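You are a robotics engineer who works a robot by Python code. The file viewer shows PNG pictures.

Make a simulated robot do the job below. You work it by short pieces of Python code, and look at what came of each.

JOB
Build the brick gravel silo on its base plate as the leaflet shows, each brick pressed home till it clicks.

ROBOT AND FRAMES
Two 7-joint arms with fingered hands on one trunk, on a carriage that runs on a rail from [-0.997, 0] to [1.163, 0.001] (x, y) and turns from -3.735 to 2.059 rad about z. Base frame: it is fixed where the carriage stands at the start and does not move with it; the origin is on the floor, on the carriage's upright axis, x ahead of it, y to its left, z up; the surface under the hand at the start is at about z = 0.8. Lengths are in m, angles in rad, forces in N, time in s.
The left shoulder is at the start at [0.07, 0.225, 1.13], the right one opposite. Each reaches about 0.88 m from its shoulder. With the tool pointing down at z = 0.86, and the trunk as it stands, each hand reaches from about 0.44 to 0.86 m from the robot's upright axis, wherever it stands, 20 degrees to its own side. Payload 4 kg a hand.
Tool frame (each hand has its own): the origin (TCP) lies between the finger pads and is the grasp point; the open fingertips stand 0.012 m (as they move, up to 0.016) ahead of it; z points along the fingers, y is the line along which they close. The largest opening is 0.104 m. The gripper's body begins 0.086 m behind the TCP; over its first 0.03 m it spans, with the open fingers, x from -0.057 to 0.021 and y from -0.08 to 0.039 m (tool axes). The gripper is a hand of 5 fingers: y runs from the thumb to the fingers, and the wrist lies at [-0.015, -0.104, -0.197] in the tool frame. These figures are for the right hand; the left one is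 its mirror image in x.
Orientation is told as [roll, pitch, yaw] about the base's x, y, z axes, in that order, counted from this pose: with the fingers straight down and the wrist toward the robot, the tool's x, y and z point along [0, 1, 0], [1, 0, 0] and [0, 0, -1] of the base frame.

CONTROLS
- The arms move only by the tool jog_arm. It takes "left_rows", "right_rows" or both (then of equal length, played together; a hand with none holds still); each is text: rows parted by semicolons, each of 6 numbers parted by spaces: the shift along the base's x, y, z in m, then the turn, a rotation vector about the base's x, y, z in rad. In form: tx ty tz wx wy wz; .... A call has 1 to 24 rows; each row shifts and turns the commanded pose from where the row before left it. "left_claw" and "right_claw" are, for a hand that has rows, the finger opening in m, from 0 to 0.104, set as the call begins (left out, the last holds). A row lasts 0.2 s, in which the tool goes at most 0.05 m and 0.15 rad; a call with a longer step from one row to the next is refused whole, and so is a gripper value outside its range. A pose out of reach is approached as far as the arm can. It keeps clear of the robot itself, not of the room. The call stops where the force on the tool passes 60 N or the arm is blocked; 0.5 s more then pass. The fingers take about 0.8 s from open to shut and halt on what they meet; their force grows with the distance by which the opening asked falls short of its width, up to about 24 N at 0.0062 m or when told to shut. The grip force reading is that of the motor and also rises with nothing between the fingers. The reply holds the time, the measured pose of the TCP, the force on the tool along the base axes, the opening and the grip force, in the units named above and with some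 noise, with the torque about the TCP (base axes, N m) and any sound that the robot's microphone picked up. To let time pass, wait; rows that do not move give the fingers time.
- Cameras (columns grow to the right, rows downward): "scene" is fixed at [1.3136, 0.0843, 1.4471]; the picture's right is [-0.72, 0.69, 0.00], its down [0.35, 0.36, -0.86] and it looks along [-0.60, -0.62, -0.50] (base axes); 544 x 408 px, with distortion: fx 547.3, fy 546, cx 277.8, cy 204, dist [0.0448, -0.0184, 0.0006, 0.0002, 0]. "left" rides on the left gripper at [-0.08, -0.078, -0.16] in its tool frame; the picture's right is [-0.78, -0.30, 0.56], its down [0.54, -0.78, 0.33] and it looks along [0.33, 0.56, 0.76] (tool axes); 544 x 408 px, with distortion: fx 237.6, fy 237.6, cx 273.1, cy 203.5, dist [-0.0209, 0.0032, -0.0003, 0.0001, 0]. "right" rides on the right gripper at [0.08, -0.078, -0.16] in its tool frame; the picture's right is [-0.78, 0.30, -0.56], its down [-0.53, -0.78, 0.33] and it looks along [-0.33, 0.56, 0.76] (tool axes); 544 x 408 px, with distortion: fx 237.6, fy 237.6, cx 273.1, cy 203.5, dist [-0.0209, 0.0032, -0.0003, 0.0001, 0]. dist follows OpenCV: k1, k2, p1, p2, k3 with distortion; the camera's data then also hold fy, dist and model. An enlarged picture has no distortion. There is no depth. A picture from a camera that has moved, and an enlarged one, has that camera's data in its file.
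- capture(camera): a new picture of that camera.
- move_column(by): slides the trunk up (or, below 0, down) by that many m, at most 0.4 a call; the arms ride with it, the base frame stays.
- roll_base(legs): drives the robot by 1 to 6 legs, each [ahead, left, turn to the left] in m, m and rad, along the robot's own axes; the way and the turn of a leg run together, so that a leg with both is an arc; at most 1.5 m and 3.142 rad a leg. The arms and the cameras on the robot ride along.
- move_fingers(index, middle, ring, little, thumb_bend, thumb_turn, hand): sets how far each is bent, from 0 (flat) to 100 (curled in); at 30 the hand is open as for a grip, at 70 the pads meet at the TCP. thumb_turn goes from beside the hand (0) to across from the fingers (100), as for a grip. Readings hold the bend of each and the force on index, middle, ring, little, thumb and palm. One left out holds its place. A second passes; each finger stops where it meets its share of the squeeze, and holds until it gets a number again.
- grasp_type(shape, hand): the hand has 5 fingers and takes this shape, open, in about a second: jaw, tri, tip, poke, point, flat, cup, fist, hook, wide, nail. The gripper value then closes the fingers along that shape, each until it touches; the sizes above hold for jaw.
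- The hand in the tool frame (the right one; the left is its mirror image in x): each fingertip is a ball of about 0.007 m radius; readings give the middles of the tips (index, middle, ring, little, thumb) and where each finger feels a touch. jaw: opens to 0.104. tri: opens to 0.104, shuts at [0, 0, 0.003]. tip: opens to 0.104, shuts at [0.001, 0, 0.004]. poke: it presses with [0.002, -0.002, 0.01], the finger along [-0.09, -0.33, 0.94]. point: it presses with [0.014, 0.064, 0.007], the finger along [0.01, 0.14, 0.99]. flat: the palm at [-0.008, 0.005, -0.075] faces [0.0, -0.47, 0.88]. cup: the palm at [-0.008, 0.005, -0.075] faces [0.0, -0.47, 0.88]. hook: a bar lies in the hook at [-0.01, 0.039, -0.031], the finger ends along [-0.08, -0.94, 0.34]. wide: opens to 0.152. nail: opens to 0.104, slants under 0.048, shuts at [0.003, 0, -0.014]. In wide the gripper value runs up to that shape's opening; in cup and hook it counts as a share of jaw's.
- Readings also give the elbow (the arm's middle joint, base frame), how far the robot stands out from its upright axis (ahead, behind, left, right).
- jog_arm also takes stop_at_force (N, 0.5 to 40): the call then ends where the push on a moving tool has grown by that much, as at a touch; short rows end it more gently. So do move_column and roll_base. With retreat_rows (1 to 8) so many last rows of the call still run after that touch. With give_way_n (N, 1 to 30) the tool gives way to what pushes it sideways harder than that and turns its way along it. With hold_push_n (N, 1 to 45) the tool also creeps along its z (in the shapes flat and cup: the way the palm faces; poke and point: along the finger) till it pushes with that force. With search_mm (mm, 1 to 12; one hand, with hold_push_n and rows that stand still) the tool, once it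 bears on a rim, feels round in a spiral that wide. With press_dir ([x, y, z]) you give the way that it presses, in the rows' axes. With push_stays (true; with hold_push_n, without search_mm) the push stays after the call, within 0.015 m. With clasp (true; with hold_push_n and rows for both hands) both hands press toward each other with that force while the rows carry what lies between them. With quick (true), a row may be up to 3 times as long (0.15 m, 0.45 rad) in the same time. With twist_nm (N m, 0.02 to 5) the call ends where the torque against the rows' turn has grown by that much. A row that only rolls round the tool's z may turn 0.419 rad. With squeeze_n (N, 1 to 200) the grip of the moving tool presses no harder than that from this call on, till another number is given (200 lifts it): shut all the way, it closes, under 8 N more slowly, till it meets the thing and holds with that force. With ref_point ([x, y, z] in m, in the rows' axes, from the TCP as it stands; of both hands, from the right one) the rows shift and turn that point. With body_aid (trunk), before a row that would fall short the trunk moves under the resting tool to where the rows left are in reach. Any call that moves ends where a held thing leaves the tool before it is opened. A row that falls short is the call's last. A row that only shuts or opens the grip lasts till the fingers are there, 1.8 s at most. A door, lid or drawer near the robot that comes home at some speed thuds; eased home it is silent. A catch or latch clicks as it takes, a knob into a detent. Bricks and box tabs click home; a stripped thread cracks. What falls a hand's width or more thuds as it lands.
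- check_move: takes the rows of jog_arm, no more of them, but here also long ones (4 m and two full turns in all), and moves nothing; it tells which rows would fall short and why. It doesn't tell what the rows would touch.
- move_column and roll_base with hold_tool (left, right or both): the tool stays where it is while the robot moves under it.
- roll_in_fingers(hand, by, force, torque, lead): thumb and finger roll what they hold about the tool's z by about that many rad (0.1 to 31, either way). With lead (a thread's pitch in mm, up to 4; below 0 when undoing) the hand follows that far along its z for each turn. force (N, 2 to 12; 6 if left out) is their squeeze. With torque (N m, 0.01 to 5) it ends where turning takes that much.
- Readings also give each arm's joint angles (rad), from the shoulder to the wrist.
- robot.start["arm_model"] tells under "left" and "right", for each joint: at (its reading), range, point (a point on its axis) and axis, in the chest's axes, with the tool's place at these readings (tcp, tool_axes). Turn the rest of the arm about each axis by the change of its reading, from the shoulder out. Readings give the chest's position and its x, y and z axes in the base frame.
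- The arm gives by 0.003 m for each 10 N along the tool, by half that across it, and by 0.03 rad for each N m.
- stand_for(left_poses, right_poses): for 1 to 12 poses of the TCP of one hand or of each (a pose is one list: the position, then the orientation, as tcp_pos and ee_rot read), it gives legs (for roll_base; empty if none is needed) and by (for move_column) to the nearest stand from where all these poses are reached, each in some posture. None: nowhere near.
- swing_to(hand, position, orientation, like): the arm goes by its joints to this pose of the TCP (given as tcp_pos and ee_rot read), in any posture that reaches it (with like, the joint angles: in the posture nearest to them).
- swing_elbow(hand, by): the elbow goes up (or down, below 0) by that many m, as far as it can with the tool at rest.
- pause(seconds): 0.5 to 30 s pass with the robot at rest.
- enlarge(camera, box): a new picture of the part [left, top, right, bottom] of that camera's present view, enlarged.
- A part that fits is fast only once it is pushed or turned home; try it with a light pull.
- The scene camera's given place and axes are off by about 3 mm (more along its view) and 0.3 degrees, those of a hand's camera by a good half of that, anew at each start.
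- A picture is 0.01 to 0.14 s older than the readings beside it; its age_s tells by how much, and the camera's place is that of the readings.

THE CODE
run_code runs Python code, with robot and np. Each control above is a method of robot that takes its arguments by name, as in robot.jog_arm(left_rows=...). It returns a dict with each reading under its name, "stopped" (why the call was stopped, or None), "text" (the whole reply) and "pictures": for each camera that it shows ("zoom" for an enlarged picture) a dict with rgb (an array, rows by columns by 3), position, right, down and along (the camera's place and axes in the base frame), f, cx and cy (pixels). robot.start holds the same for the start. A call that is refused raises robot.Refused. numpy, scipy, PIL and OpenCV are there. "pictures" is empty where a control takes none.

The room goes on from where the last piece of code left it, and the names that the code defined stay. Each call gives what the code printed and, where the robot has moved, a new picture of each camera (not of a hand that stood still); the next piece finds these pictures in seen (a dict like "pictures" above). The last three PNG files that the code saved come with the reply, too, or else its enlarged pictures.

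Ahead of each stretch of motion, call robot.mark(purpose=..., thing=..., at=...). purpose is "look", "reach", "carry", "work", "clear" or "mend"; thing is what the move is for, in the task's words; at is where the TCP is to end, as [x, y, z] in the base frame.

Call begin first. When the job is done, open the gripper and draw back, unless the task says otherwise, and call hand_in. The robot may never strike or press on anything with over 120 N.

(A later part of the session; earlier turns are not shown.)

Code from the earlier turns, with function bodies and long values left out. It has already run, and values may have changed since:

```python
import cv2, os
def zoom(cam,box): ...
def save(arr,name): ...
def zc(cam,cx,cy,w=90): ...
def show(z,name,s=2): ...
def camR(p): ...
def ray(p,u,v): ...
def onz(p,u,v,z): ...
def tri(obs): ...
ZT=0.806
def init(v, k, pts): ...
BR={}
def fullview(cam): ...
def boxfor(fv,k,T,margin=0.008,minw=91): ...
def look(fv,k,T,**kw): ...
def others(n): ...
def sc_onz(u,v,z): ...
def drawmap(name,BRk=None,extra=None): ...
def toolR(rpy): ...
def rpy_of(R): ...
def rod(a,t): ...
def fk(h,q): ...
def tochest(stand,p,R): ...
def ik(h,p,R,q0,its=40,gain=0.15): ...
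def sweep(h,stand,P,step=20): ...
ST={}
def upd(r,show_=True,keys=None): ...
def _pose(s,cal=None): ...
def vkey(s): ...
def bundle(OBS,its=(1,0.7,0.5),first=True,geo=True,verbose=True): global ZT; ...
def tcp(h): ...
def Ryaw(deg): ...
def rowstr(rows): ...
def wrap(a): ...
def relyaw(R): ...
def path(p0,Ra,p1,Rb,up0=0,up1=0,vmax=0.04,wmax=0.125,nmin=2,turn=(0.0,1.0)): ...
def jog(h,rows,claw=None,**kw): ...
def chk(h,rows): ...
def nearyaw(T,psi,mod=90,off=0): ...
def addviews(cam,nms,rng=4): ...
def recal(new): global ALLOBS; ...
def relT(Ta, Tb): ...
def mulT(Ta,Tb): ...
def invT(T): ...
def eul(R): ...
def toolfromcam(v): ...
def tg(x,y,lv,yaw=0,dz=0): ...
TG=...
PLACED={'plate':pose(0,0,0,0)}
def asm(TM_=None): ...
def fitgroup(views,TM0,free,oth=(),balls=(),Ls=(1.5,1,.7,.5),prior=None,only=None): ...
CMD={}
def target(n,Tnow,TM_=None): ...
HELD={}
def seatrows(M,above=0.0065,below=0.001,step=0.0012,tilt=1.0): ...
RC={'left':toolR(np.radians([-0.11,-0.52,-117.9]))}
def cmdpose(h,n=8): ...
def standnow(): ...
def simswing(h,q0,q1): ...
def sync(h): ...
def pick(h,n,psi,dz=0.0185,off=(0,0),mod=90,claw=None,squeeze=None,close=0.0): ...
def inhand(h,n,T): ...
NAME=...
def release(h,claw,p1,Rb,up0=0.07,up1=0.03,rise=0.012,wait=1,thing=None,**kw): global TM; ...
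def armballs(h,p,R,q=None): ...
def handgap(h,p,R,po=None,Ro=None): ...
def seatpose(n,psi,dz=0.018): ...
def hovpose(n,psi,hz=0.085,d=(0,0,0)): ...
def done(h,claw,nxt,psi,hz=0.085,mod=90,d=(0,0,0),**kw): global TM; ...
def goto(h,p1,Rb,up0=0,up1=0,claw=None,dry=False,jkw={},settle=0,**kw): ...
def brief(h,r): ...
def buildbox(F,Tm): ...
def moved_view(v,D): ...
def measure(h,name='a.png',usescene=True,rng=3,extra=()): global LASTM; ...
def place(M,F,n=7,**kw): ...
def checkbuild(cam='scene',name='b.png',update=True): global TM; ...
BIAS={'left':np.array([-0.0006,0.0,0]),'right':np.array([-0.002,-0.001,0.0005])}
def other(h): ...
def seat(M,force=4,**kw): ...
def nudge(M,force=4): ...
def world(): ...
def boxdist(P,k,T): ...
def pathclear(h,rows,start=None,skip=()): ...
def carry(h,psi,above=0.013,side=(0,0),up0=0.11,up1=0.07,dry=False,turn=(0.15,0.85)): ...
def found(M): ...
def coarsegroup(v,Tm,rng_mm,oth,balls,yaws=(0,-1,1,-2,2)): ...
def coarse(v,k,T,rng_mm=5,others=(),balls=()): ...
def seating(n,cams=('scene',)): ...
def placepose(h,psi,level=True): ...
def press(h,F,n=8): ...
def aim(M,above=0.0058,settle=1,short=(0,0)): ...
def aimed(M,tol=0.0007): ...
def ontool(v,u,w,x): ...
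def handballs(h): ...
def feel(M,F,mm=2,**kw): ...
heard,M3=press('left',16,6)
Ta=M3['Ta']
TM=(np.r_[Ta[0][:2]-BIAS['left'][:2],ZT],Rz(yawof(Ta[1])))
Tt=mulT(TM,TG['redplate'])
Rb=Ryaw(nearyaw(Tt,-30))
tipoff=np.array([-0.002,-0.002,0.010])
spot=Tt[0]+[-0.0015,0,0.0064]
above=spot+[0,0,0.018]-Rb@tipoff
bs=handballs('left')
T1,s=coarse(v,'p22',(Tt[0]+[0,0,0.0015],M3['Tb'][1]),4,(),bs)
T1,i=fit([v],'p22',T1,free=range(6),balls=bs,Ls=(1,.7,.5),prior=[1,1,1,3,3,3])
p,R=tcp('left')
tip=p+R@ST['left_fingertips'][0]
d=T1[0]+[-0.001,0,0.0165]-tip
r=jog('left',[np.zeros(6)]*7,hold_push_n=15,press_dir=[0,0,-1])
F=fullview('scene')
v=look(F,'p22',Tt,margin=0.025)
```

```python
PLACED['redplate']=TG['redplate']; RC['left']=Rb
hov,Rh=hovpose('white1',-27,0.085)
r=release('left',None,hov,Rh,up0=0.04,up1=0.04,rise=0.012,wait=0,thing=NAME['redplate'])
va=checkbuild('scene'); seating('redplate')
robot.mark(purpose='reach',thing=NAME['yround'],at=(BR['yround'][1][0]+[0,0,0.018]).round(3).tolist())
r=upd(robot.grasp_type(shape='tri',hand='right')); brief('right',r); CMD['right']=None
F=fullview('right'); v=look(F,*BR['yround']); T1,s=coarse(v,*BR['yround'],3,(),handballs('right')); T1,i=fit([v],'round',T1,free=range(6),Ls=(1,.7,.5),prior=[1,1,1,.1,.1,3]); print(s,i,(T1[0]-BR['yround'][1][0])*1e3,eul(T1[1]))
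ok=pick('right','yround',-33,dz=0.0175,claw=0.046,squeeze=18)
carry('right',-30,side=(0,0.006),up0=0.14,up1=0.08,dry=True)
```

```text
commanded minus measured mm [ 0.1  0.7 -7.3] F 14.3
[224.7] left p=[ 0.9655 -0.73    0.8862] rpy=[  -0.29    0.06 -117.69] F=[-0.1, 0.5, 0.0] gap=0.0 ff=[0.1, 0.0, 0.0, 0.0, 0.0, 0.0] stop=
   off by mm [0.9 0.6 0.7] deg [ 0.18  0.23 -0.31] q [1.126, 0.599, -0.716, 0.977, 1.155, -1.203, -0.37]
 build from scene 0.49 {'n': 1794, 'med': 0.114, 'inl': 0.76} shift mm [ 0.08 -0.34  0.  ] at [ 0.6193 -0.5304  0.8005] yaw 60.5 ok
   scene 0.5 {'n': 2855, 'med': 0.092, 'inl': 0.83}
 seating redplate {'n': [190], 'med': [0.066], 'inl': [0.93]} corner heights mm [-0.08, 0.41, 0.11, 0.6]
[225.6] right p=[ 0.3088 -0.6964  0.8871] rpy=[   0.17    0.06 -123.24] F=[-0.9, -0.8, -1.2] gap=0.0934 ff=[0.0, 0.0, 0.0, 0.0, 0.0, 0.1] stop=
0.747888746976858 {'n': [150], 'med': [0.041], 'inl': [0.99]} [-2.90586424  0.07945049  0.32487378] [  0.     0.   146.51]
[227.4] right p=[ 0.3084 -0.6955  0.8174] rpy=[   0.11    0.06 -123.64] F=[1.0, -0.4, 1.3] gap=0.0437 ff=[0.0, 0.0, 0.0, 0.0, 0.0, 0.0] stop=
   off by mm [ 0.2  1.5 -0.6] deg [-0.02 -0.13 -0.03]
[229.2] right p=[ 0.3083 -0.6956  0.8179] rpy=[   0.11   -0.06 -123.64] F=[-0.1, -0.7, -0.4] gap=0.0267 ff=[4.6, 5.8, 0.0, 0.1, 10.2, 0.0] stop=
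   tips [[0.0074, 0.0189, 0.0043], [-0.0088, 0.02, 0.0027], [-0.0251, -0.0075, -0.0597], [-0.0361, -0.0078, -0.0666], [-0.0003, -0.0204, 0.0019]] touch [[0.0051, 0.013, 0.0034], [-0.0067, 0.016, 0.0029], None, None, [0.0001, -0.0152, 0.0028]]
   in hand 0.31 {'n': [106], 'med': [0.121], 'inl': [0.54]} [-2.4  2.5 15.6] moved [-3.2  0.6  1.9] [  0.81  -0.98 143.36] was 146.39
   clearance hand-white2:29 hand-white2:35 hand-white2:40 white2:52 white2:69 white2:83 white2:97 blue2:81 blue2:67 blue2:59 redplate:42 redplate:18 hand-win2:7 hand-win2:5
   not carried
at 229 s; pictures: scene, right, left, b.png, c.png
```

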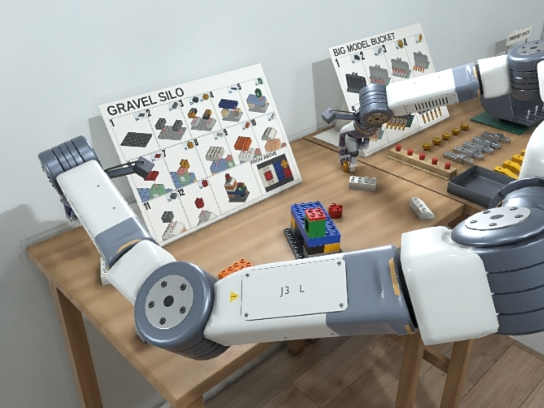

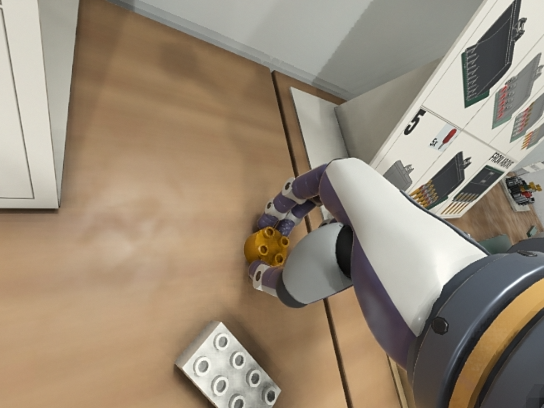

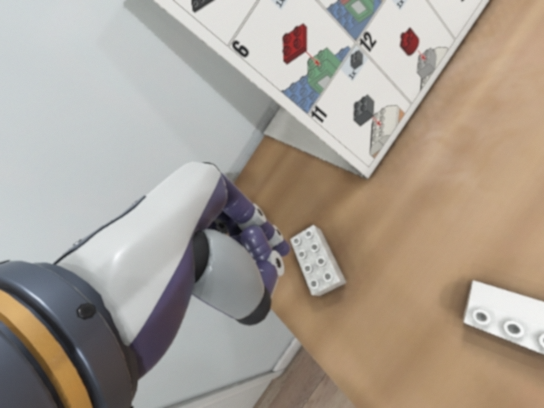

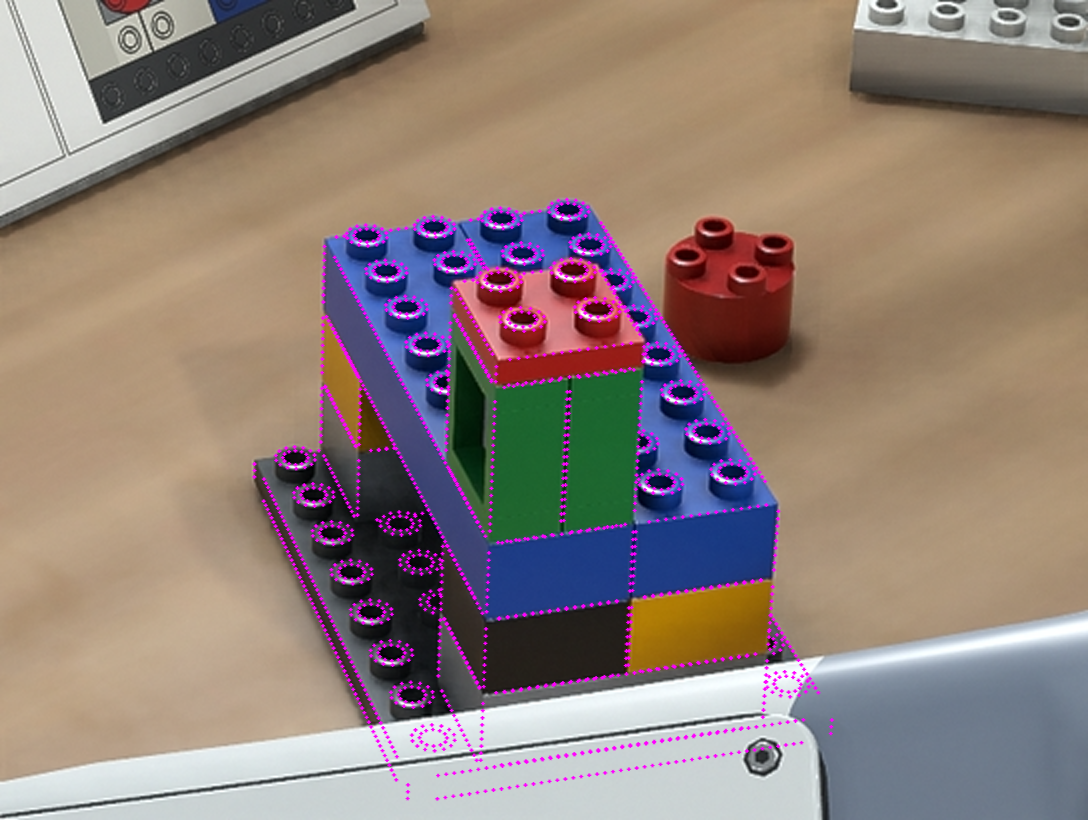

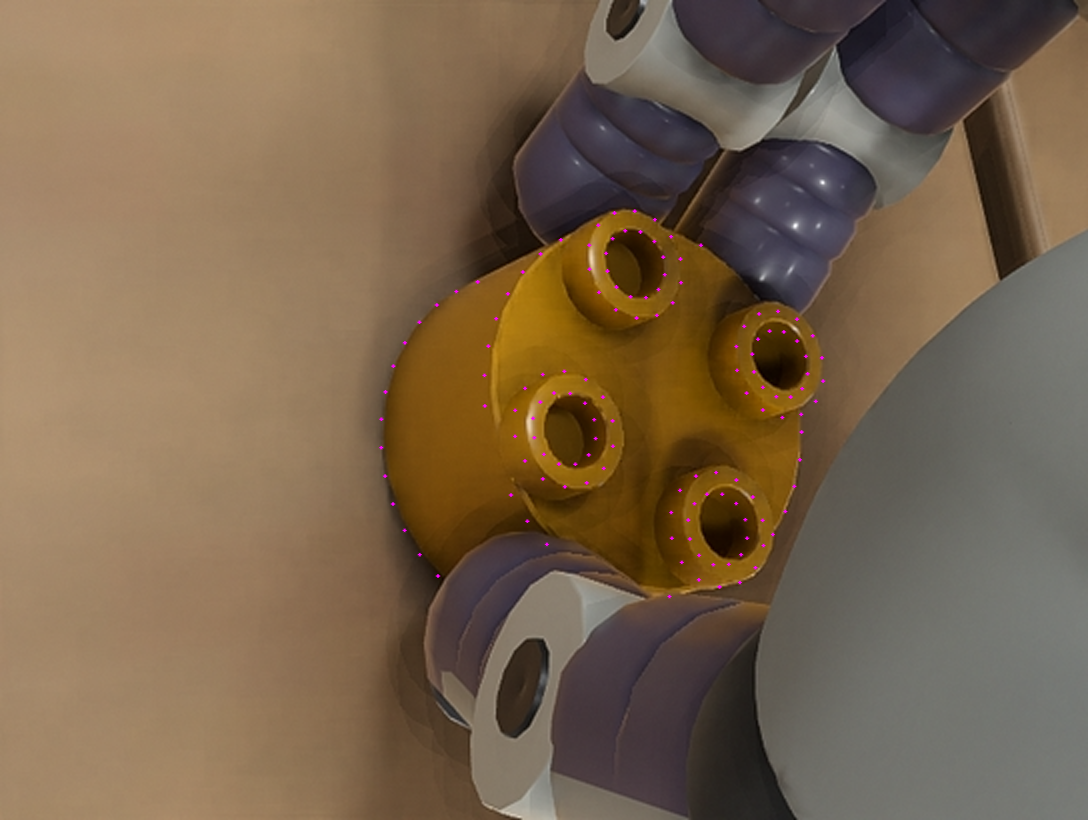

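```python
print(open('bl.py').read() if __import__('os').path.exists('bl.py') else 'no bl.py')
```

```text
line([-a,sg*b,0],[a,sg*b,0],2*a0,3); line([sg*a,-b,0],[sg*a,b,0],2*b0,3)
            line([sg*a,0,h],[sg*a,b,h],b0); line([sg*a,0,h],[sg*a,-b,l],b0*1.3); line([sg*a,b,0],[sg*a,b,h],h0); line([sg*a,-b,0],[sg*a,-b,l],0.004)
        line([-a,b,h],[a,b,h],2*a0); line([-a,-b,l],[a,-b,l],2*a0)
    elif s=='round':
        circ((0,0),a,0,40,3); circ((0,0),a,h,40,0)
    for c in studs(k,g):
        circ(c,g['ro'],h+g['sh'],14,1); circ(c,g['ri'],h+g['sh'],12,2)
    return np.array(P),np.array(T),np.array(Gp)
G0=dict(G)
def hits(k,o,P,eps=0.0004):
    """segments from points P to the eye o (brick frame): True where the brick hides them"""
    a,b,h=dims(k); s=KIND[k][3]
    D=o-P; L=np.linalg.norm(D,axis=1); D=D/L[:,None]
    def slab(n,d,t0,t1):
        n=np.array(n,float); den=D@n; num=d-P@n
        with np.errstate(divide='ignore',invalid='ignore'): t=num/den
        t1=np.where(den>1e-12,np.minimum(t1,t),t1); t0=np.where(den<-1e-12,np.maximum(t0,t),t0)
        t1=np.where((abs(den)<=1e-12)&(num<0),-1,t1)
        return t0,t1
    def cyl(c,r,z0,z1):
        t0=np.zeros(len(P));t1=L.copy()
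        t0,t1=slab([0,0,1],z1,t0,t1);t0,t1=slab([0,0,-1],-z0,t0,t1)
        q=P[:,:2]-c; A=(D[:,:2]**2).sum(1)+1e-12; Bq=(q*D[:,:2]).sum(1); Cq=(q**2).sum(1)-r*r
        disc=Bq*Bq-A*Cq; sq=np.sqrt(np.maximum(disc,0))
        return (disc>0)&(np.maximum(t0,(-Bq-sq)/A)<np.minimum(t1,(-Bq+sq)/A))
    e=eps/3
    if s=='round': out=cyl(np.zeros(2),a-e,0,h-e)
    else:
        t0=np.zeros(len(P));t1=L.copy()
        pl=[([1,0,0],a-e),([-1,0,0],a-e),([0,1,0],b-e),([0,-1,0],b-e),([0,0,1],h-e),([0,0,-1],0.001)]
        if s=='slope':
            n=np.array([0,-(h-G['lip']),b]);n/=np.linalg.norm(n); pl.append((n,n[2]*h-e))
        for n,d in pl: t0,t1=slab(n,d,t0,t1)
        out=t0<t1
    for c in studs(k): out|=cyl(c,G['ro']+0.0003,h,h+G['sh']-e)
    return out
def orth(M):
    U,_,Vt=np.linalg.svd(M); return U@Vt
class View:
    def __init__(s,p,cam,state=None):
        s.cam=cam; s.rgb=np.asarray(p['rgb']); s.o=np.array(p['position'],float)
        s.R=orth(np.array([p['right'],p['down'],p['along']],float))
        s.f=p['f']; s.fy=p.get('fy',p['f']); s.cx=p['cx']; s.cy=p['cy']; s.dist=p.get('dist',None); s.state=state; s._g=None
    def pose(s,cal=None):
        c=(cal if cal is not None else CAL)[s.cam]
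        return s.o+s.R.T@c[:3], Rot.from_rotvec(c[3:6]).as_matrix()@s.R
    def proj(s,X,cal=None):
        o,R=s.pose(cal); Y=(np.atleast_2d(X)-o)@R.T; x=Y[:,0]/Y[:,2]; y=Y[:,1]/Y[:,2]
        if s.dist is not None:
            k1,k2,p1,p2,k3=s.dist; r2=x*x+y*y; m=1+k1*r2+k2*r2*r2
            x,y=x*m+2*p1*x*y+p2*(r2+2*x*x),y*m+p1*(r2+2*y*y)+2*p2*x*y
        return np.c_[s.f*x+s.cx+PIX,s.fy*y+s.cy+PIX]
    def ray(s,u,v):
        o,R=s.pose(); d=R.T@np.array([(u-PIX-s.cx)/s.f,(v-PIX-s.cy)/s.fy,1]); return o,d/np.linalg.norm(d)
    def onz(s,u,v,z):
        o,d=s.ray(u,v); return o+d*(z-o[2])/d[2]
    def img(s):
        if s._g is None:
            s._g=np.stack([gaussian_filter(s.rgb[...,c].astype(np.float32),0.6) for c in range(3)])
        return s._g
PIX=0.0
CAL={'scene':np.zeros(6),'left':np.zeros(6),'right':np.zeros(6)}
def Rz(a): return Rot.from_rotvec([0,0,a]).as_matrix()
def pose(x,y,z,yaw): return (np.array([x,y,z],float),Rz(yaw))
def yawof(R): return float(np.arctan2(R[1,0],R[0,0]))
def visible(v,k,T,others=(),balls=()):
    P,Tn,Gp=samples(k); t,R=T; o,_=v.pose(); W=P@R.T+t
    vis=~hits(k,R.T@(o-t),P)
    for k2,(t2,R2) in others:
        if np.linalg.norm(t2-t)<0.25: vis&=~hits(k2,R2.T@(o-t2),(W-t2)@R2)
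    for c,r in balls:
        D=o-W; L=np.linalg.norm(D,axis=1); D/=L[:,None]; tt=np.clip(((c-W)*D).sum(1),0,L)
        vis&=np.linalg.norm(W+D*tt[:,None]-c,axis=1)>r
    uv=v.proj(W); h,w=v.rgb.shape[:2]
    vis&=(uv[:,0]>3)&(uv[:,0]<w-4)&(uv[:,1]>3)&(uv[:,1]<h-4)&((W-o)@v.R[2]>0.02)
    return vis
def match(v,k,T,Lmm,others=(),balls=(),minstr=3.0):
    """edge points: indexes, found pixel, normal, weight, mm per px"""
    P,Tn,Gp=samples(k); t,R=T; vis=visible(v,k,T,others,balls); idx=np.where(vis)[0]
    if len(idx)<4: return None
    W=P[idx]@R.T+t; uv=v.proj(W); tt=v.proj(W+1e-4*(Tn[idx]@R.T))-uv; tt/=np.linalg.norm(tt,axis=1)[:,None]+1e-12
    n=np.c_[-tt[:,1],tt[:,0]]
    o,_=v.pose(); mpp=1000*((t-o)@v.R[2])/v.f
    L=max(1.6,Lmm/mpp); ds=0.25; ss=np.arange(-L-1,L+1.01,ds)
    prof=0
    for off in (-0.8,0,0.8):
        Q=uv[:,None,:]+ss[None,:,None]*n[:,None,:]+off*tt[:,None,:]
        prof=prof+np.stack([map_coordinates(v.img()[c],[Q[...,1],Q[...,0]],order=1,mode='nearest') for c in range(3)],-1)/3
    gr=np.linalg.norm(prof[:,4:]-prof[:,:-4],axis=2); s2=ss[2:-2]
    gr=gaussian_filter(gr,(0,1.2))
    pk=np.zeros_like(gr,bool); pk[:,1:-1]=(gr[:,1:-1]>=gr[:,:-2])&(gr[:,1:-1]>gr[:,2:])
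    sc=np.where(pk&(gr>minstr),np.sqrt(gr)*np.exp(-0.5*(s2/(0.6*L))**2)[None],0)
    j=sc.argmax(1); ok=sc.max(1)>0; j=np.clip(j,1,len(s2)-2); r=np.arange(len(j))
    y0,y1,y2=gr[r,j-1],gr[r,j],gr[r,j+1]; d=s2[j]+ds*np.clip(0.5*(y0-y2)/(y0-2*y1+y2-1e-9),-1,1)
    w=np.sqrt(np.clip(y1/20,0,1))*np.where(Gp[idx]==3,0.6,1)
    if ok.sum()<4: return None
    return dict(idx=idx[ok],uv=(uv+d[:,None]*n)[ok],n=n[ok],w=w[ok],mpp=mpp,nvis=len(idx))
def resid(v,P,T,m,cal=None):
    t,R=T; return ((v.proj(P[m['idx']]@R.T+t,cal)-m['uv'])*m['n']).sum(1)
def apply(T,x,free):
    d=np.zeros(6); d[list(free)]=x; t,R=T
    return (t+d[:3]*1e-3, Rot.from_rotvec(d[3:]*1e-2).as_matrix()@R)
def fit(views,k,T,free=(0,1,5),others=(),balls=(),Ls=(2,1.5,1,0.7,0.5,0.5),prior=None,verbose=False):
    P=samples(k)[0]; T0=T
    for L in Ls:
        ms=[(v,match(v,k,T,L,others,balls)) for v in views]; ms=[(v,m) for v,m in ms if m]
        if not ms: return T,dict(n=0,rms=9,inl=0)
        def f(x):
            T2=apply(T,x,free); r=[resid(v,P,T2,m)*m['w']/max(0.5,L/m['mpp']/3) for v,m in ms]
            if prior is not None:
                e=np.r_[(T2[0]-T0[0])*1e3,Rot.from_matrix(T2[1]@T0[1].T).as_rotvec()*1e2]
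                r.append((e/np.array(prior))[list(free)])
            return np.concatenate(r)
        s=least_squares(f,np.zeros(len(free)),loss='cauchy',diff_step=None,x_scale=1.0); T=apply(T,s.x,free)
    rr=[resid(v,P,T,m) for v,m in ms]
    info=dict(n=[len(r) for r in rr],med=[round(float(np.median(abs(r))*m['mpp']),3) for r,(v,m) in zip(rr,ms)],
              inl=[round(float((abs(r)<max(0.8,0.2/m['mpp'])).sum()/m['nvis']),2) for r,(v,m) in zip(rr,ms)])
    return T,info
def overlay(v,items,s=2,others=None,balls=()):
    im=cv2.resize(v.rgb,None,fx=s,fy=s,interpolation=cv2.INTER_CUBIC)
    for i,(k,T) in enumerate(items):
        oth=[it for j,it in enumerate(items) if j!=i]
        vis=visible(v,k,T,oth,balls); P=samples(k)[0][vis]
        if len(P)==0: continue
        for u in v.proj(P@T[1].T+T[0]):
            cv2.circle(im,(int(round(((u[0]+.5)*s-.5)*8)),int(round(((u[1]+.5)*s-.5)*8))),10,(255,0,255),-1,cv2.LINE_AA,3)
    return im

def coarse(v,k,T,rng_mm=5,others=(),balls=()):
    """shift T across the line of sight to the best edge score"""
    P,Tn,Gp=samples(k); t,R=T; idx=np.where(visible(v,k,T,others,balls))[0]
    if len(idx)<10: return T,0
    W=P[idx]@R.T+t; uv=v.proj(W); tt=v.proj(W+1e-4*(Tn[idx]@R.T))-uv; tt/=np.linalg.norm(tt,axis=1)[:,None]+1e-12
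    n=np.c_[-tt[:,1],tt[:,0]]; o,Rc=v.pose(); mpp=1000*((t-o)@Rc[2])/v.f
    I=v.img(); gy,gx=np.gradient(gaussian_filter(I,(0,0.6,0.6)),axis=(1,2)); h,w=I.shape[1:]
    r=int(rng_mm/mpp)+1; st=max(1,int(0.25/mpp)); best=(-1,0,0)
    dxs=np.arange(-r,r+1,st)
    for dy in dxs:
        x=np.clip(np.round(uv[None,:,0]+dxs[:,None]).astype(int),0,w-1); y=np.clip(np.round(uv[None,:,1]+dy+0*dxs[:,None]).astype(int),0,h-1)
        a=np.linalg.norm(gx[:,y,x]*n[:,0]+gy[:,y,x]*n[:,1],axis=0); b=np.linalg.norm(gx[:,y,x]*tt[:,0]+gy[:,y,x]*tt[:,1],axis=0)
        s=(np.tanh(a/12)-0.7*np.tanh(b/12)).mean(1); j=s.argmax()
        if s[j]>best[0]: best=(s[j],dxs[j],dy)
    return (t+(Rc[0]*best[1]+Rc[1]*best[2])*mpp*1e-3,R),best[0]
at 229 s; pictures: none, as the robot has not moved
```

```python
import inspect
h='right'; n='yround'; k=BR[n][0]
F=fullview(h); T=mulT(tcp(h),HELD[h][1]); v=look(F,k,T); bs=handballs(h)
print(T[0],eul(T[1]),BR[n][1][0],eul(BR[n][1][1]))
res=[]
for dy in np.arange(-14,14.1,2):
    Ty=(np.r_[T[0][:2],ZT],Rz(yawof(T[1])+np.radians(dy)))
    T1,s=coarse(v,k,Ty,3,(),bs); res.append((s,dy,T1)); print(dy,round(s,3),end=' | ')
s,dy,T1=max(res,key=lambda t:t[0])
T2,info=fit([v],k,T1,free=range(6),balls=bs,Ls=(1,.7,.5,.4),prior=[1,1,1,3,3,5])
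print(); print(dy,info,T2[0],eul(T2[1]))
save(overlay(v,[(k,T2)],balls=bs),'c.png'); save(cv2.resize(v.rgb,None,fx=2,fy=2,interpolation=cv2.INTER_CUBIC),'a.png')
```

```text
[ 0.30498958 -0.69638682  0.80233435] [  0.81  -0.98 143.36] [ 0.30815112 -0.69696097  0.8004804 ] [  0.     0.   146.39]
-14.0 0.271 | -12.0 0.301 | -10.0 0.328 | -8.0 0.357 | -6.0 0.357 | -4.0 0.378 | -2.0 0.443 | 0.0 0.632 | 2.0 0.681 | 4.0 0.681 | 6.0 0.681 | 8.0 0.502 | 10.0 0.427 | 12.0 0.391 | 14.0 0.362 | 
2.0 {'n': [133], 'med': [0.042], 'inl': [0.95]} [ 0.3049576  -0.69639927  0.80205534] [ -0.82   0.24 146.47]
at 229 s; pictures: c.png, a.png
```

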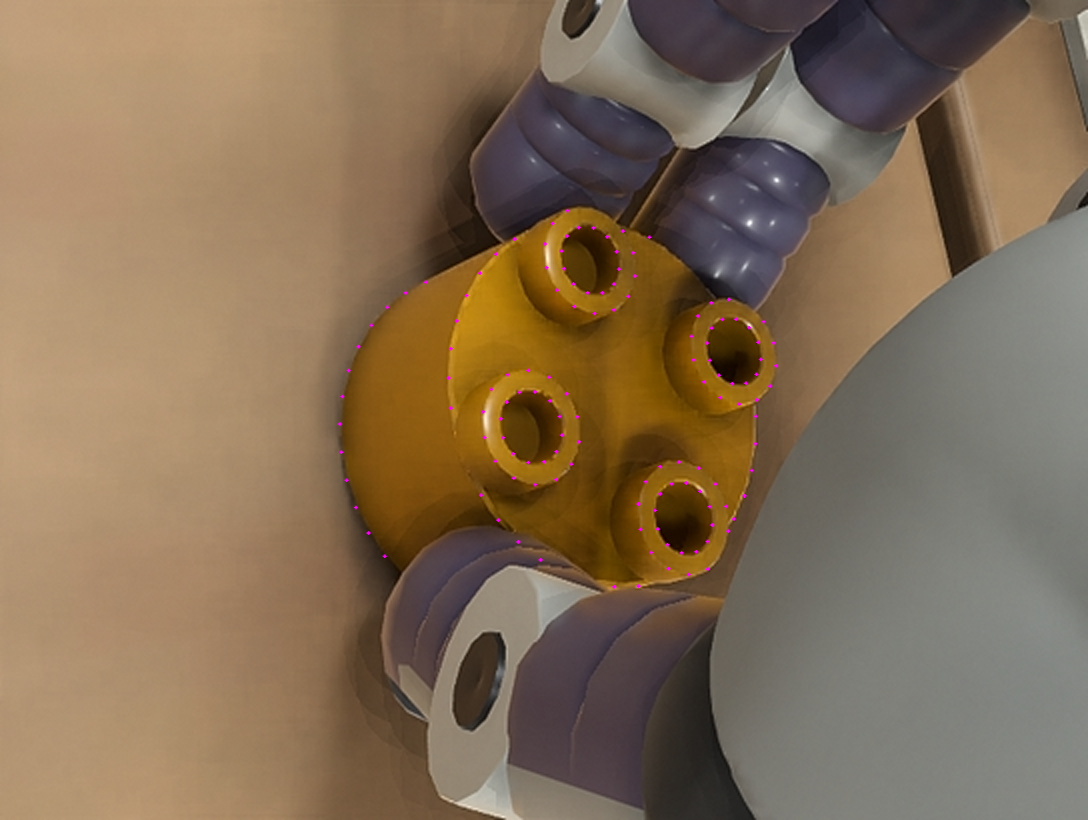

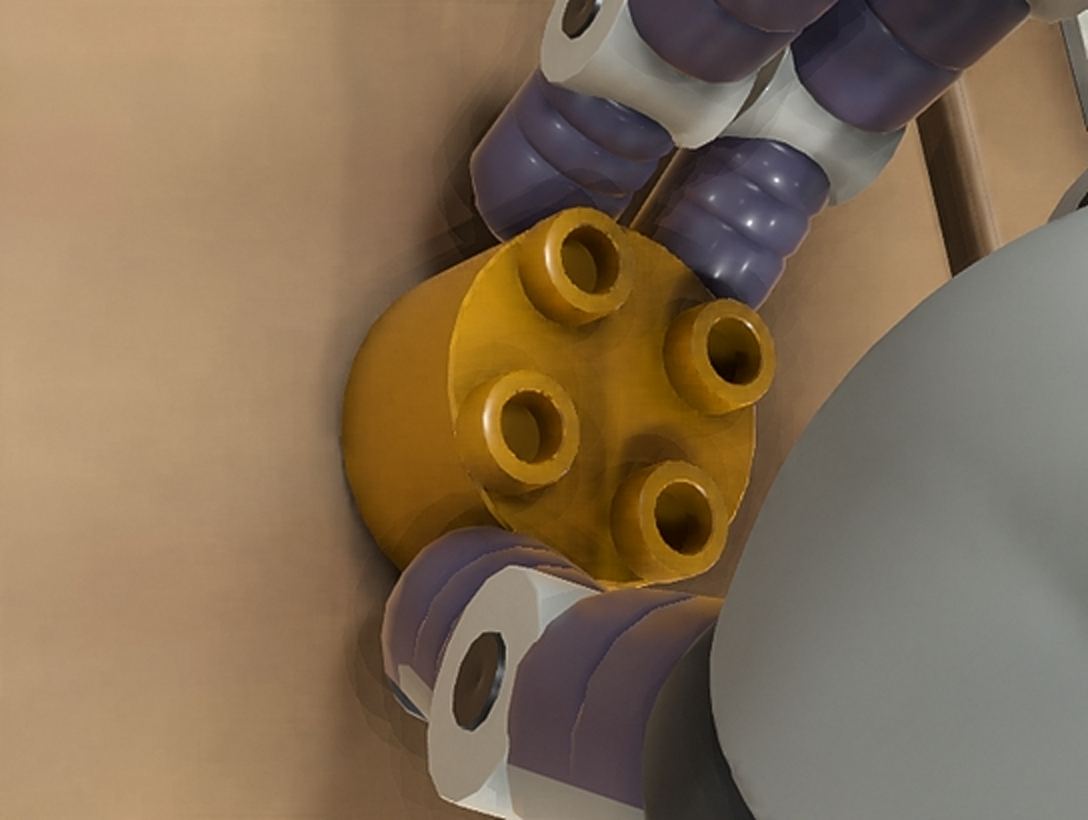

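```python
HELD['right']=('yround',relT(tcp('right'),T2))
r=carry('right',-30,side=(0,0.006),up0=0.14,up1=0.08)
if r is not None:
    print(ST['right_gripper force'] if 'right_gripper force' in ST else [k for k in ST if k.startswith('right')])
    M=measure('right',extra=['left'],rng=4)
```

```text
clearance hand-white2:29 hand-white2:35 hand-white2:40 white2:52 white2:69 white2:82 white2:96 blue2:81 blue2:67 blue2:59 redplate:42 redplate:18 hand-win2:7 hand-win2:5
[232.5] right p=[ 0.625  -0.475   0.8939] rpy=[  -0.11   -1.03 -119.92] F=[-0.3, -0.3, -0.2] gap=0.0257 ff=[6.7, 8.9, 0.1, 0.0, 15.6, 0.1] stop=
   off by mm [-0.7  2.1  0.1] deg [-0.13  0.07 -0.3 ]
   q [1.716, 0.237, -1.848, 1.984, 1.103, -1.731, 2.288] elbow [0.3592, -0.4061, 1.1761]
['right_tcp_pos', 'right_ee_rot', 'right_wrist_force', 'right_moment', 'right_finger_gap', 'right_grasp_force', 'right_shape', 'right_bend', 'right_finger forces', 'right_fingertips', 'right_joint angles', 'right_elbow', 'right_mean force', "right joints allow a turn about the tool's z of", 'right_touch']
 brick 0.65 {'n': [131], 'med': [0.041], 'inl': [0.92]} in hand [-0.8  1.4 15.7] | build 0.52 {'n': 3097, 'med': 0.094, 'inl': 0.77} [-1.2 -0.5  2.1] [-0.13 -0.07 60.52]
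 hand to seat mm [  4.22  -5.23 -11.66] deg [-0.21 -0.05 -0.16] (along u,v [-2.49 -6.22] )
 scene 0.45 {'n': 2801, 'med': 0.095, 'inl': 0.79} 0.53 {'n': [73], 'med': [0.136], 'inl': [0.76]} differs mm [-0.05 -0.06  0.11] used
 both to seat mm [  4.21  -5.33 -11.7 ] deg [-0.45 -0.1  -0.12] (along u,v [-2.59 -6.27] )
left failed 'NoneType' object is not iterable
at 233 s; pictures: scene, right, b.png, a.png
```

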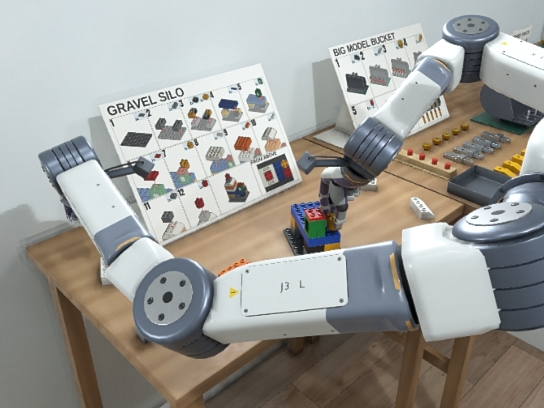

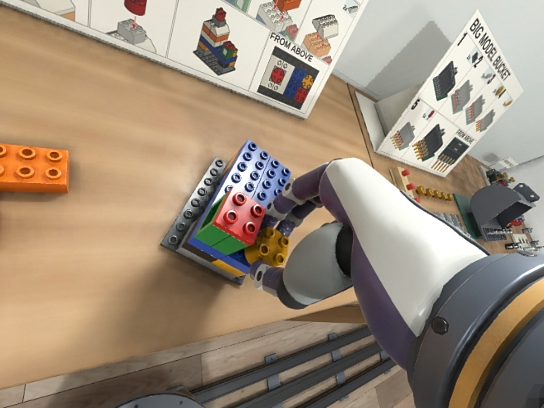

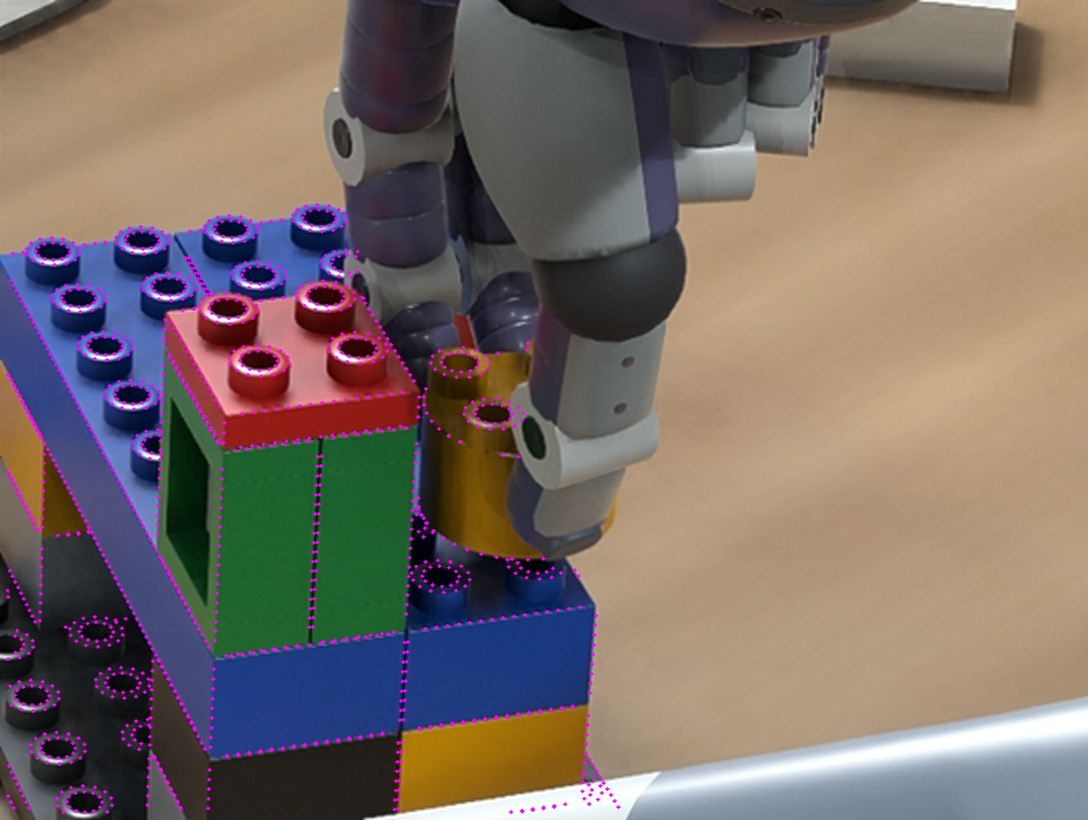

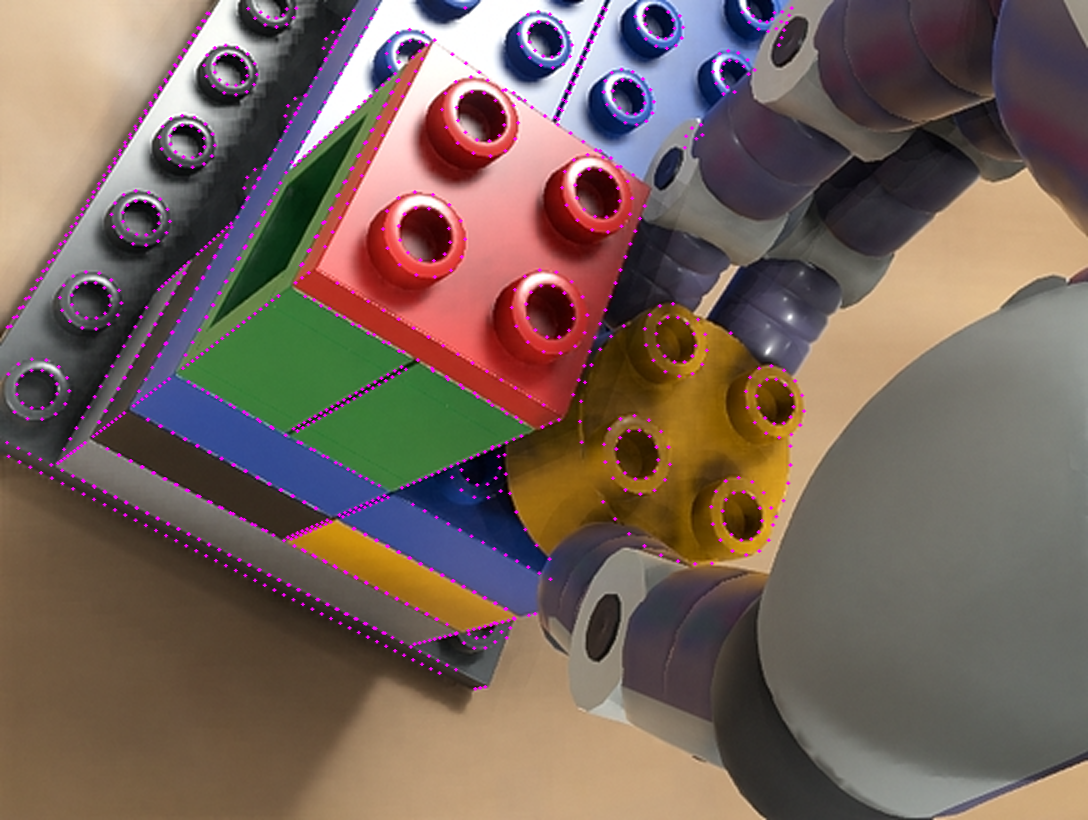

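```python
ok=place(M,19,7); print(ok)
```

```text
[234.9] right p=[ 0.6297 -0.4825  0.8846] rpy=[   0.4    -1.43 -119.86] F=[-0.2, -0.2, 0.1] gap=0.0256 ff=[7.5, 9.1, 0.1, 0.1, 15.8, 0.1] stop=stopped in row 9 (right hand): the force on the tool changed by as much as was asked; the 
 brick 0.45 {'n': [92], 'med': [0.05], 'inl': [0.91]} in hand [-1.6  0.5 18.2] | build 0.51 {'n': 2959, 'med': 0.097, 'inl': 0.75} [-0.6 -1.5 -1. ] [-0.19 -0.2  60.83]
 hand to seat mm [-0.1   0.3  -2.86] deg [ 0.95  0.23 -0.28] (along u,v [0.2  0.24] )
 scene 0.46 {'n': 2846, 'med': 0.096, 'inl': 0.79} 0.51 {'n': [40], 'med': [0.135], 'inl': [0.74]} differs mm [ 0.21 -0.33  0.08] used
 both to seat mm [-0.18  0.19 -3.02] deg [ 0.7   0.05 -0.16] (along u,v [0.07 0.26] )
left failed 'NoneType' object is not iterable
[236.4] right p=[ 0.6309 -0.4808  0.8794] rpy=[   0.57   -1.78 -120.03] F=[-1.1, 1.5, 18.8] gap=0.0266 ff=[8.7, 10.0, 0.1, 0.1, 18.9, 0.1] stop= heard: click
   heard click tips [[0.0075, 0.0179, 0.0044], [-0.0088, 0.02, 0.0027], [-0.0256, -0.005, -0.0657], [-0.0374, -0.0061, -0.0703], [-0.002, -0.021, 0.0027]] M [0.03, 0.0, -0.02]
 brick 0.42 {'n': [85], 'med': [0.04], 'inl': [0.93]} in hand [-2.7  1.6 15.7] | build 0.53 {'n': 2938, 'med': 0.096, 'inl': 0.75} [-0.9 -0.3 -0.4] [-0.15 -0.1  60.84]
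 hand to seat mm [-0.09  0.3   0.4 ] deg [ 0.81  0.26 -0.22] (along u,v [0.22 0.22] )
 scene 0.49 {'n': 2851, 'med': 0.092, 'inl': 0.8} 0.51 {'n': [35], 'med': [0.081], 'inl': [0.78]} differs mm [ 0.08 -0.18  0.08] used
 both to seat mm [-0.31  0.15  0.11] deg [ 0.55  0.2  -0.12] (along u,v [-0.02  0.34] )
left failed 'NoneType' object is not iterable
True
at 236 s; pictures: scene, right, b.png, a.png
```

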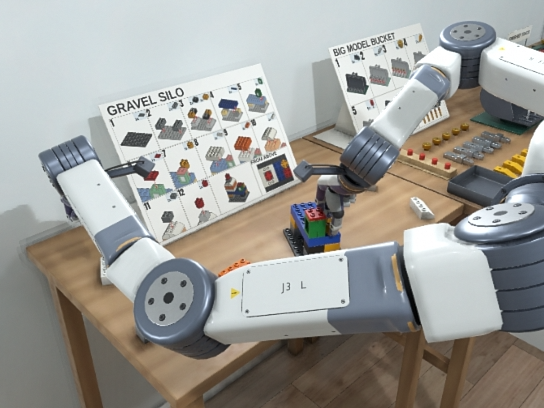

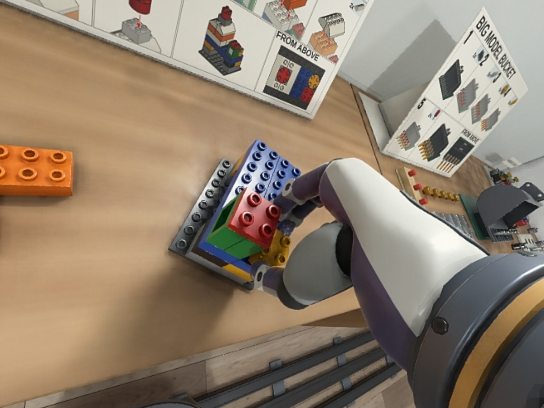

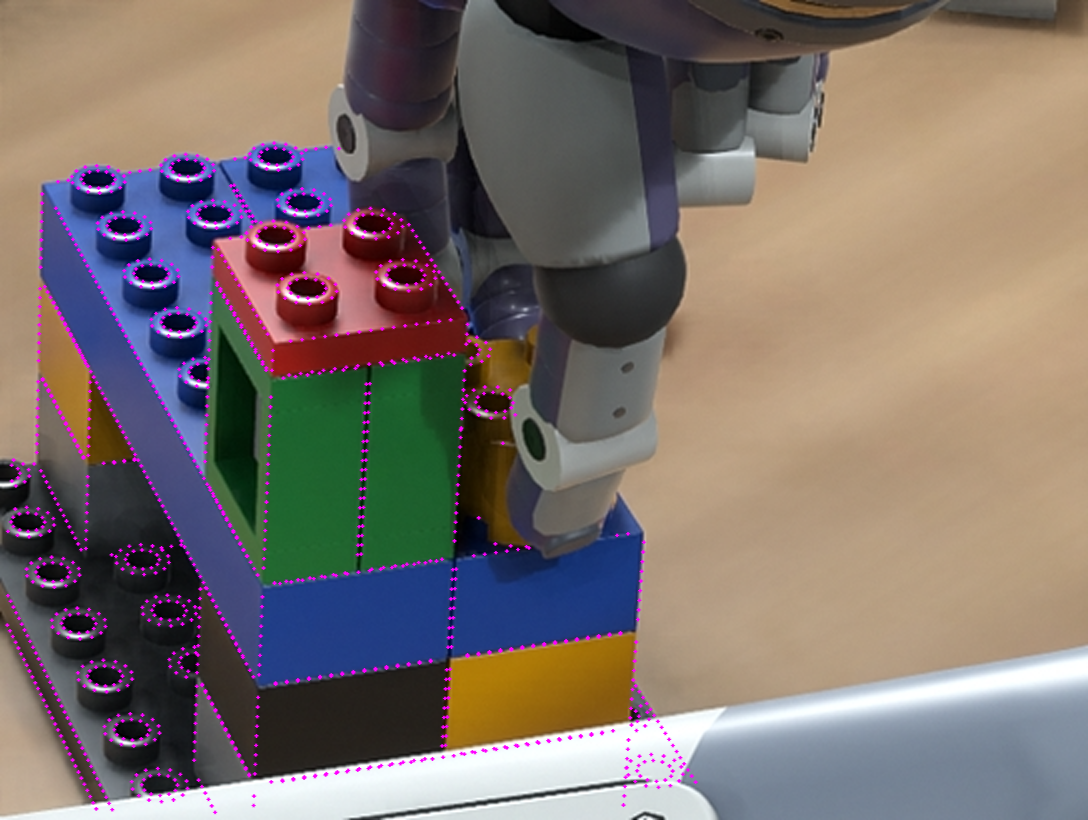

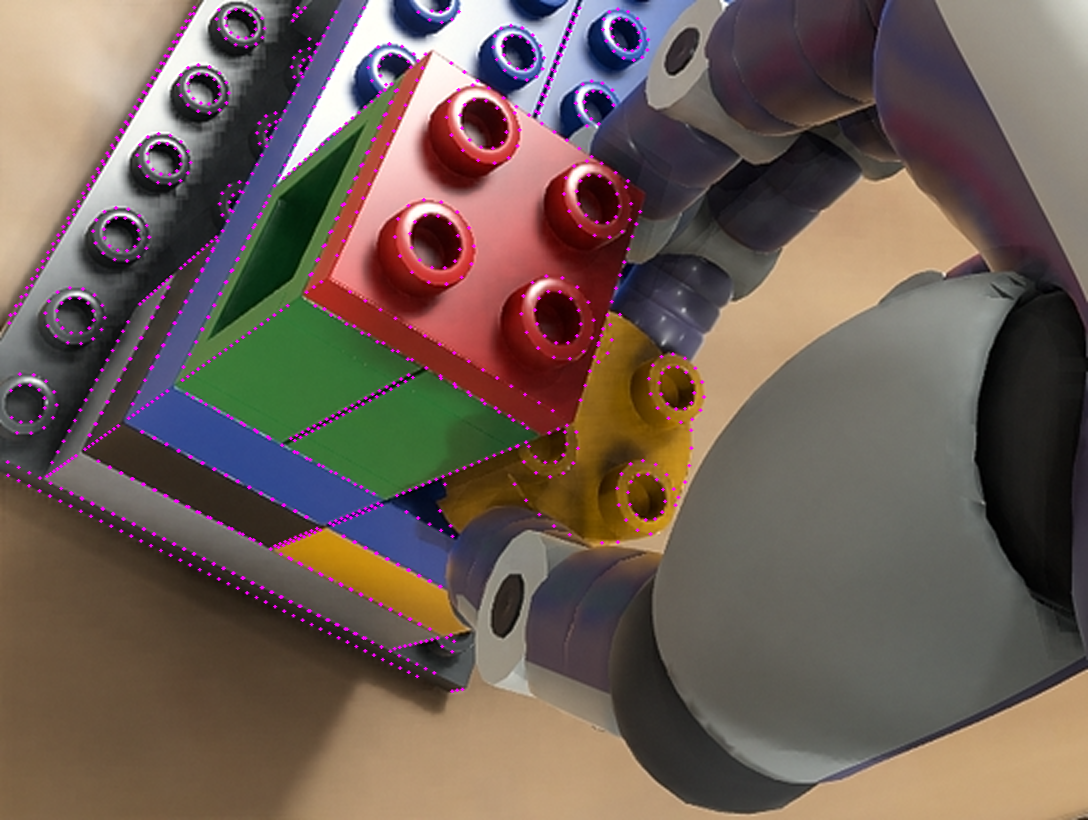

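```python
z=zoom('scene',[120,140,215,211]); show(z,'a.png')
z=zoom('scene',[195,115,290,186]); show(z,'b.png')
z=zoom('scene',[140,175,235,246]); show(z,'c.png')
for n in ['white1','white2','orange1','orange2','slope1','slope2','grey22','rround']: print(n,BR[n][0],BR[n][1][0].round(4),eul(BR[n][1][1]))
```

```text
white1 b24 [ 0.9646 -0.7306  0.8005] [   0.      0.   -117.38]
white2 b24 [ 0.3524 -0.6173  0.8005] [  0.     0.   124.57]
orange1 b24 [ 0.8005 -0.5584  0.8005] [   0.     0.  -175.4]
orange2 b24 [ 0.8381 -0.505   0.8005] [   0.      0.   -173.27]
slope1 slope [ 0.9085 -0.5829  0.8005] [  0.     0.   -73.64]
slope2 slope [ 0.3453 -0.454   0.8005] [   0.      0.   -123.25]
grey22 b22 [ 0.9999 -0.5434  0.8005] [  0.     0.   174.56]
rround round [ 0.4985 -0.5777  0.8005] [   0.      0.   -163.32]
at 236 s; pictures: a.png, b.png, c.png
```

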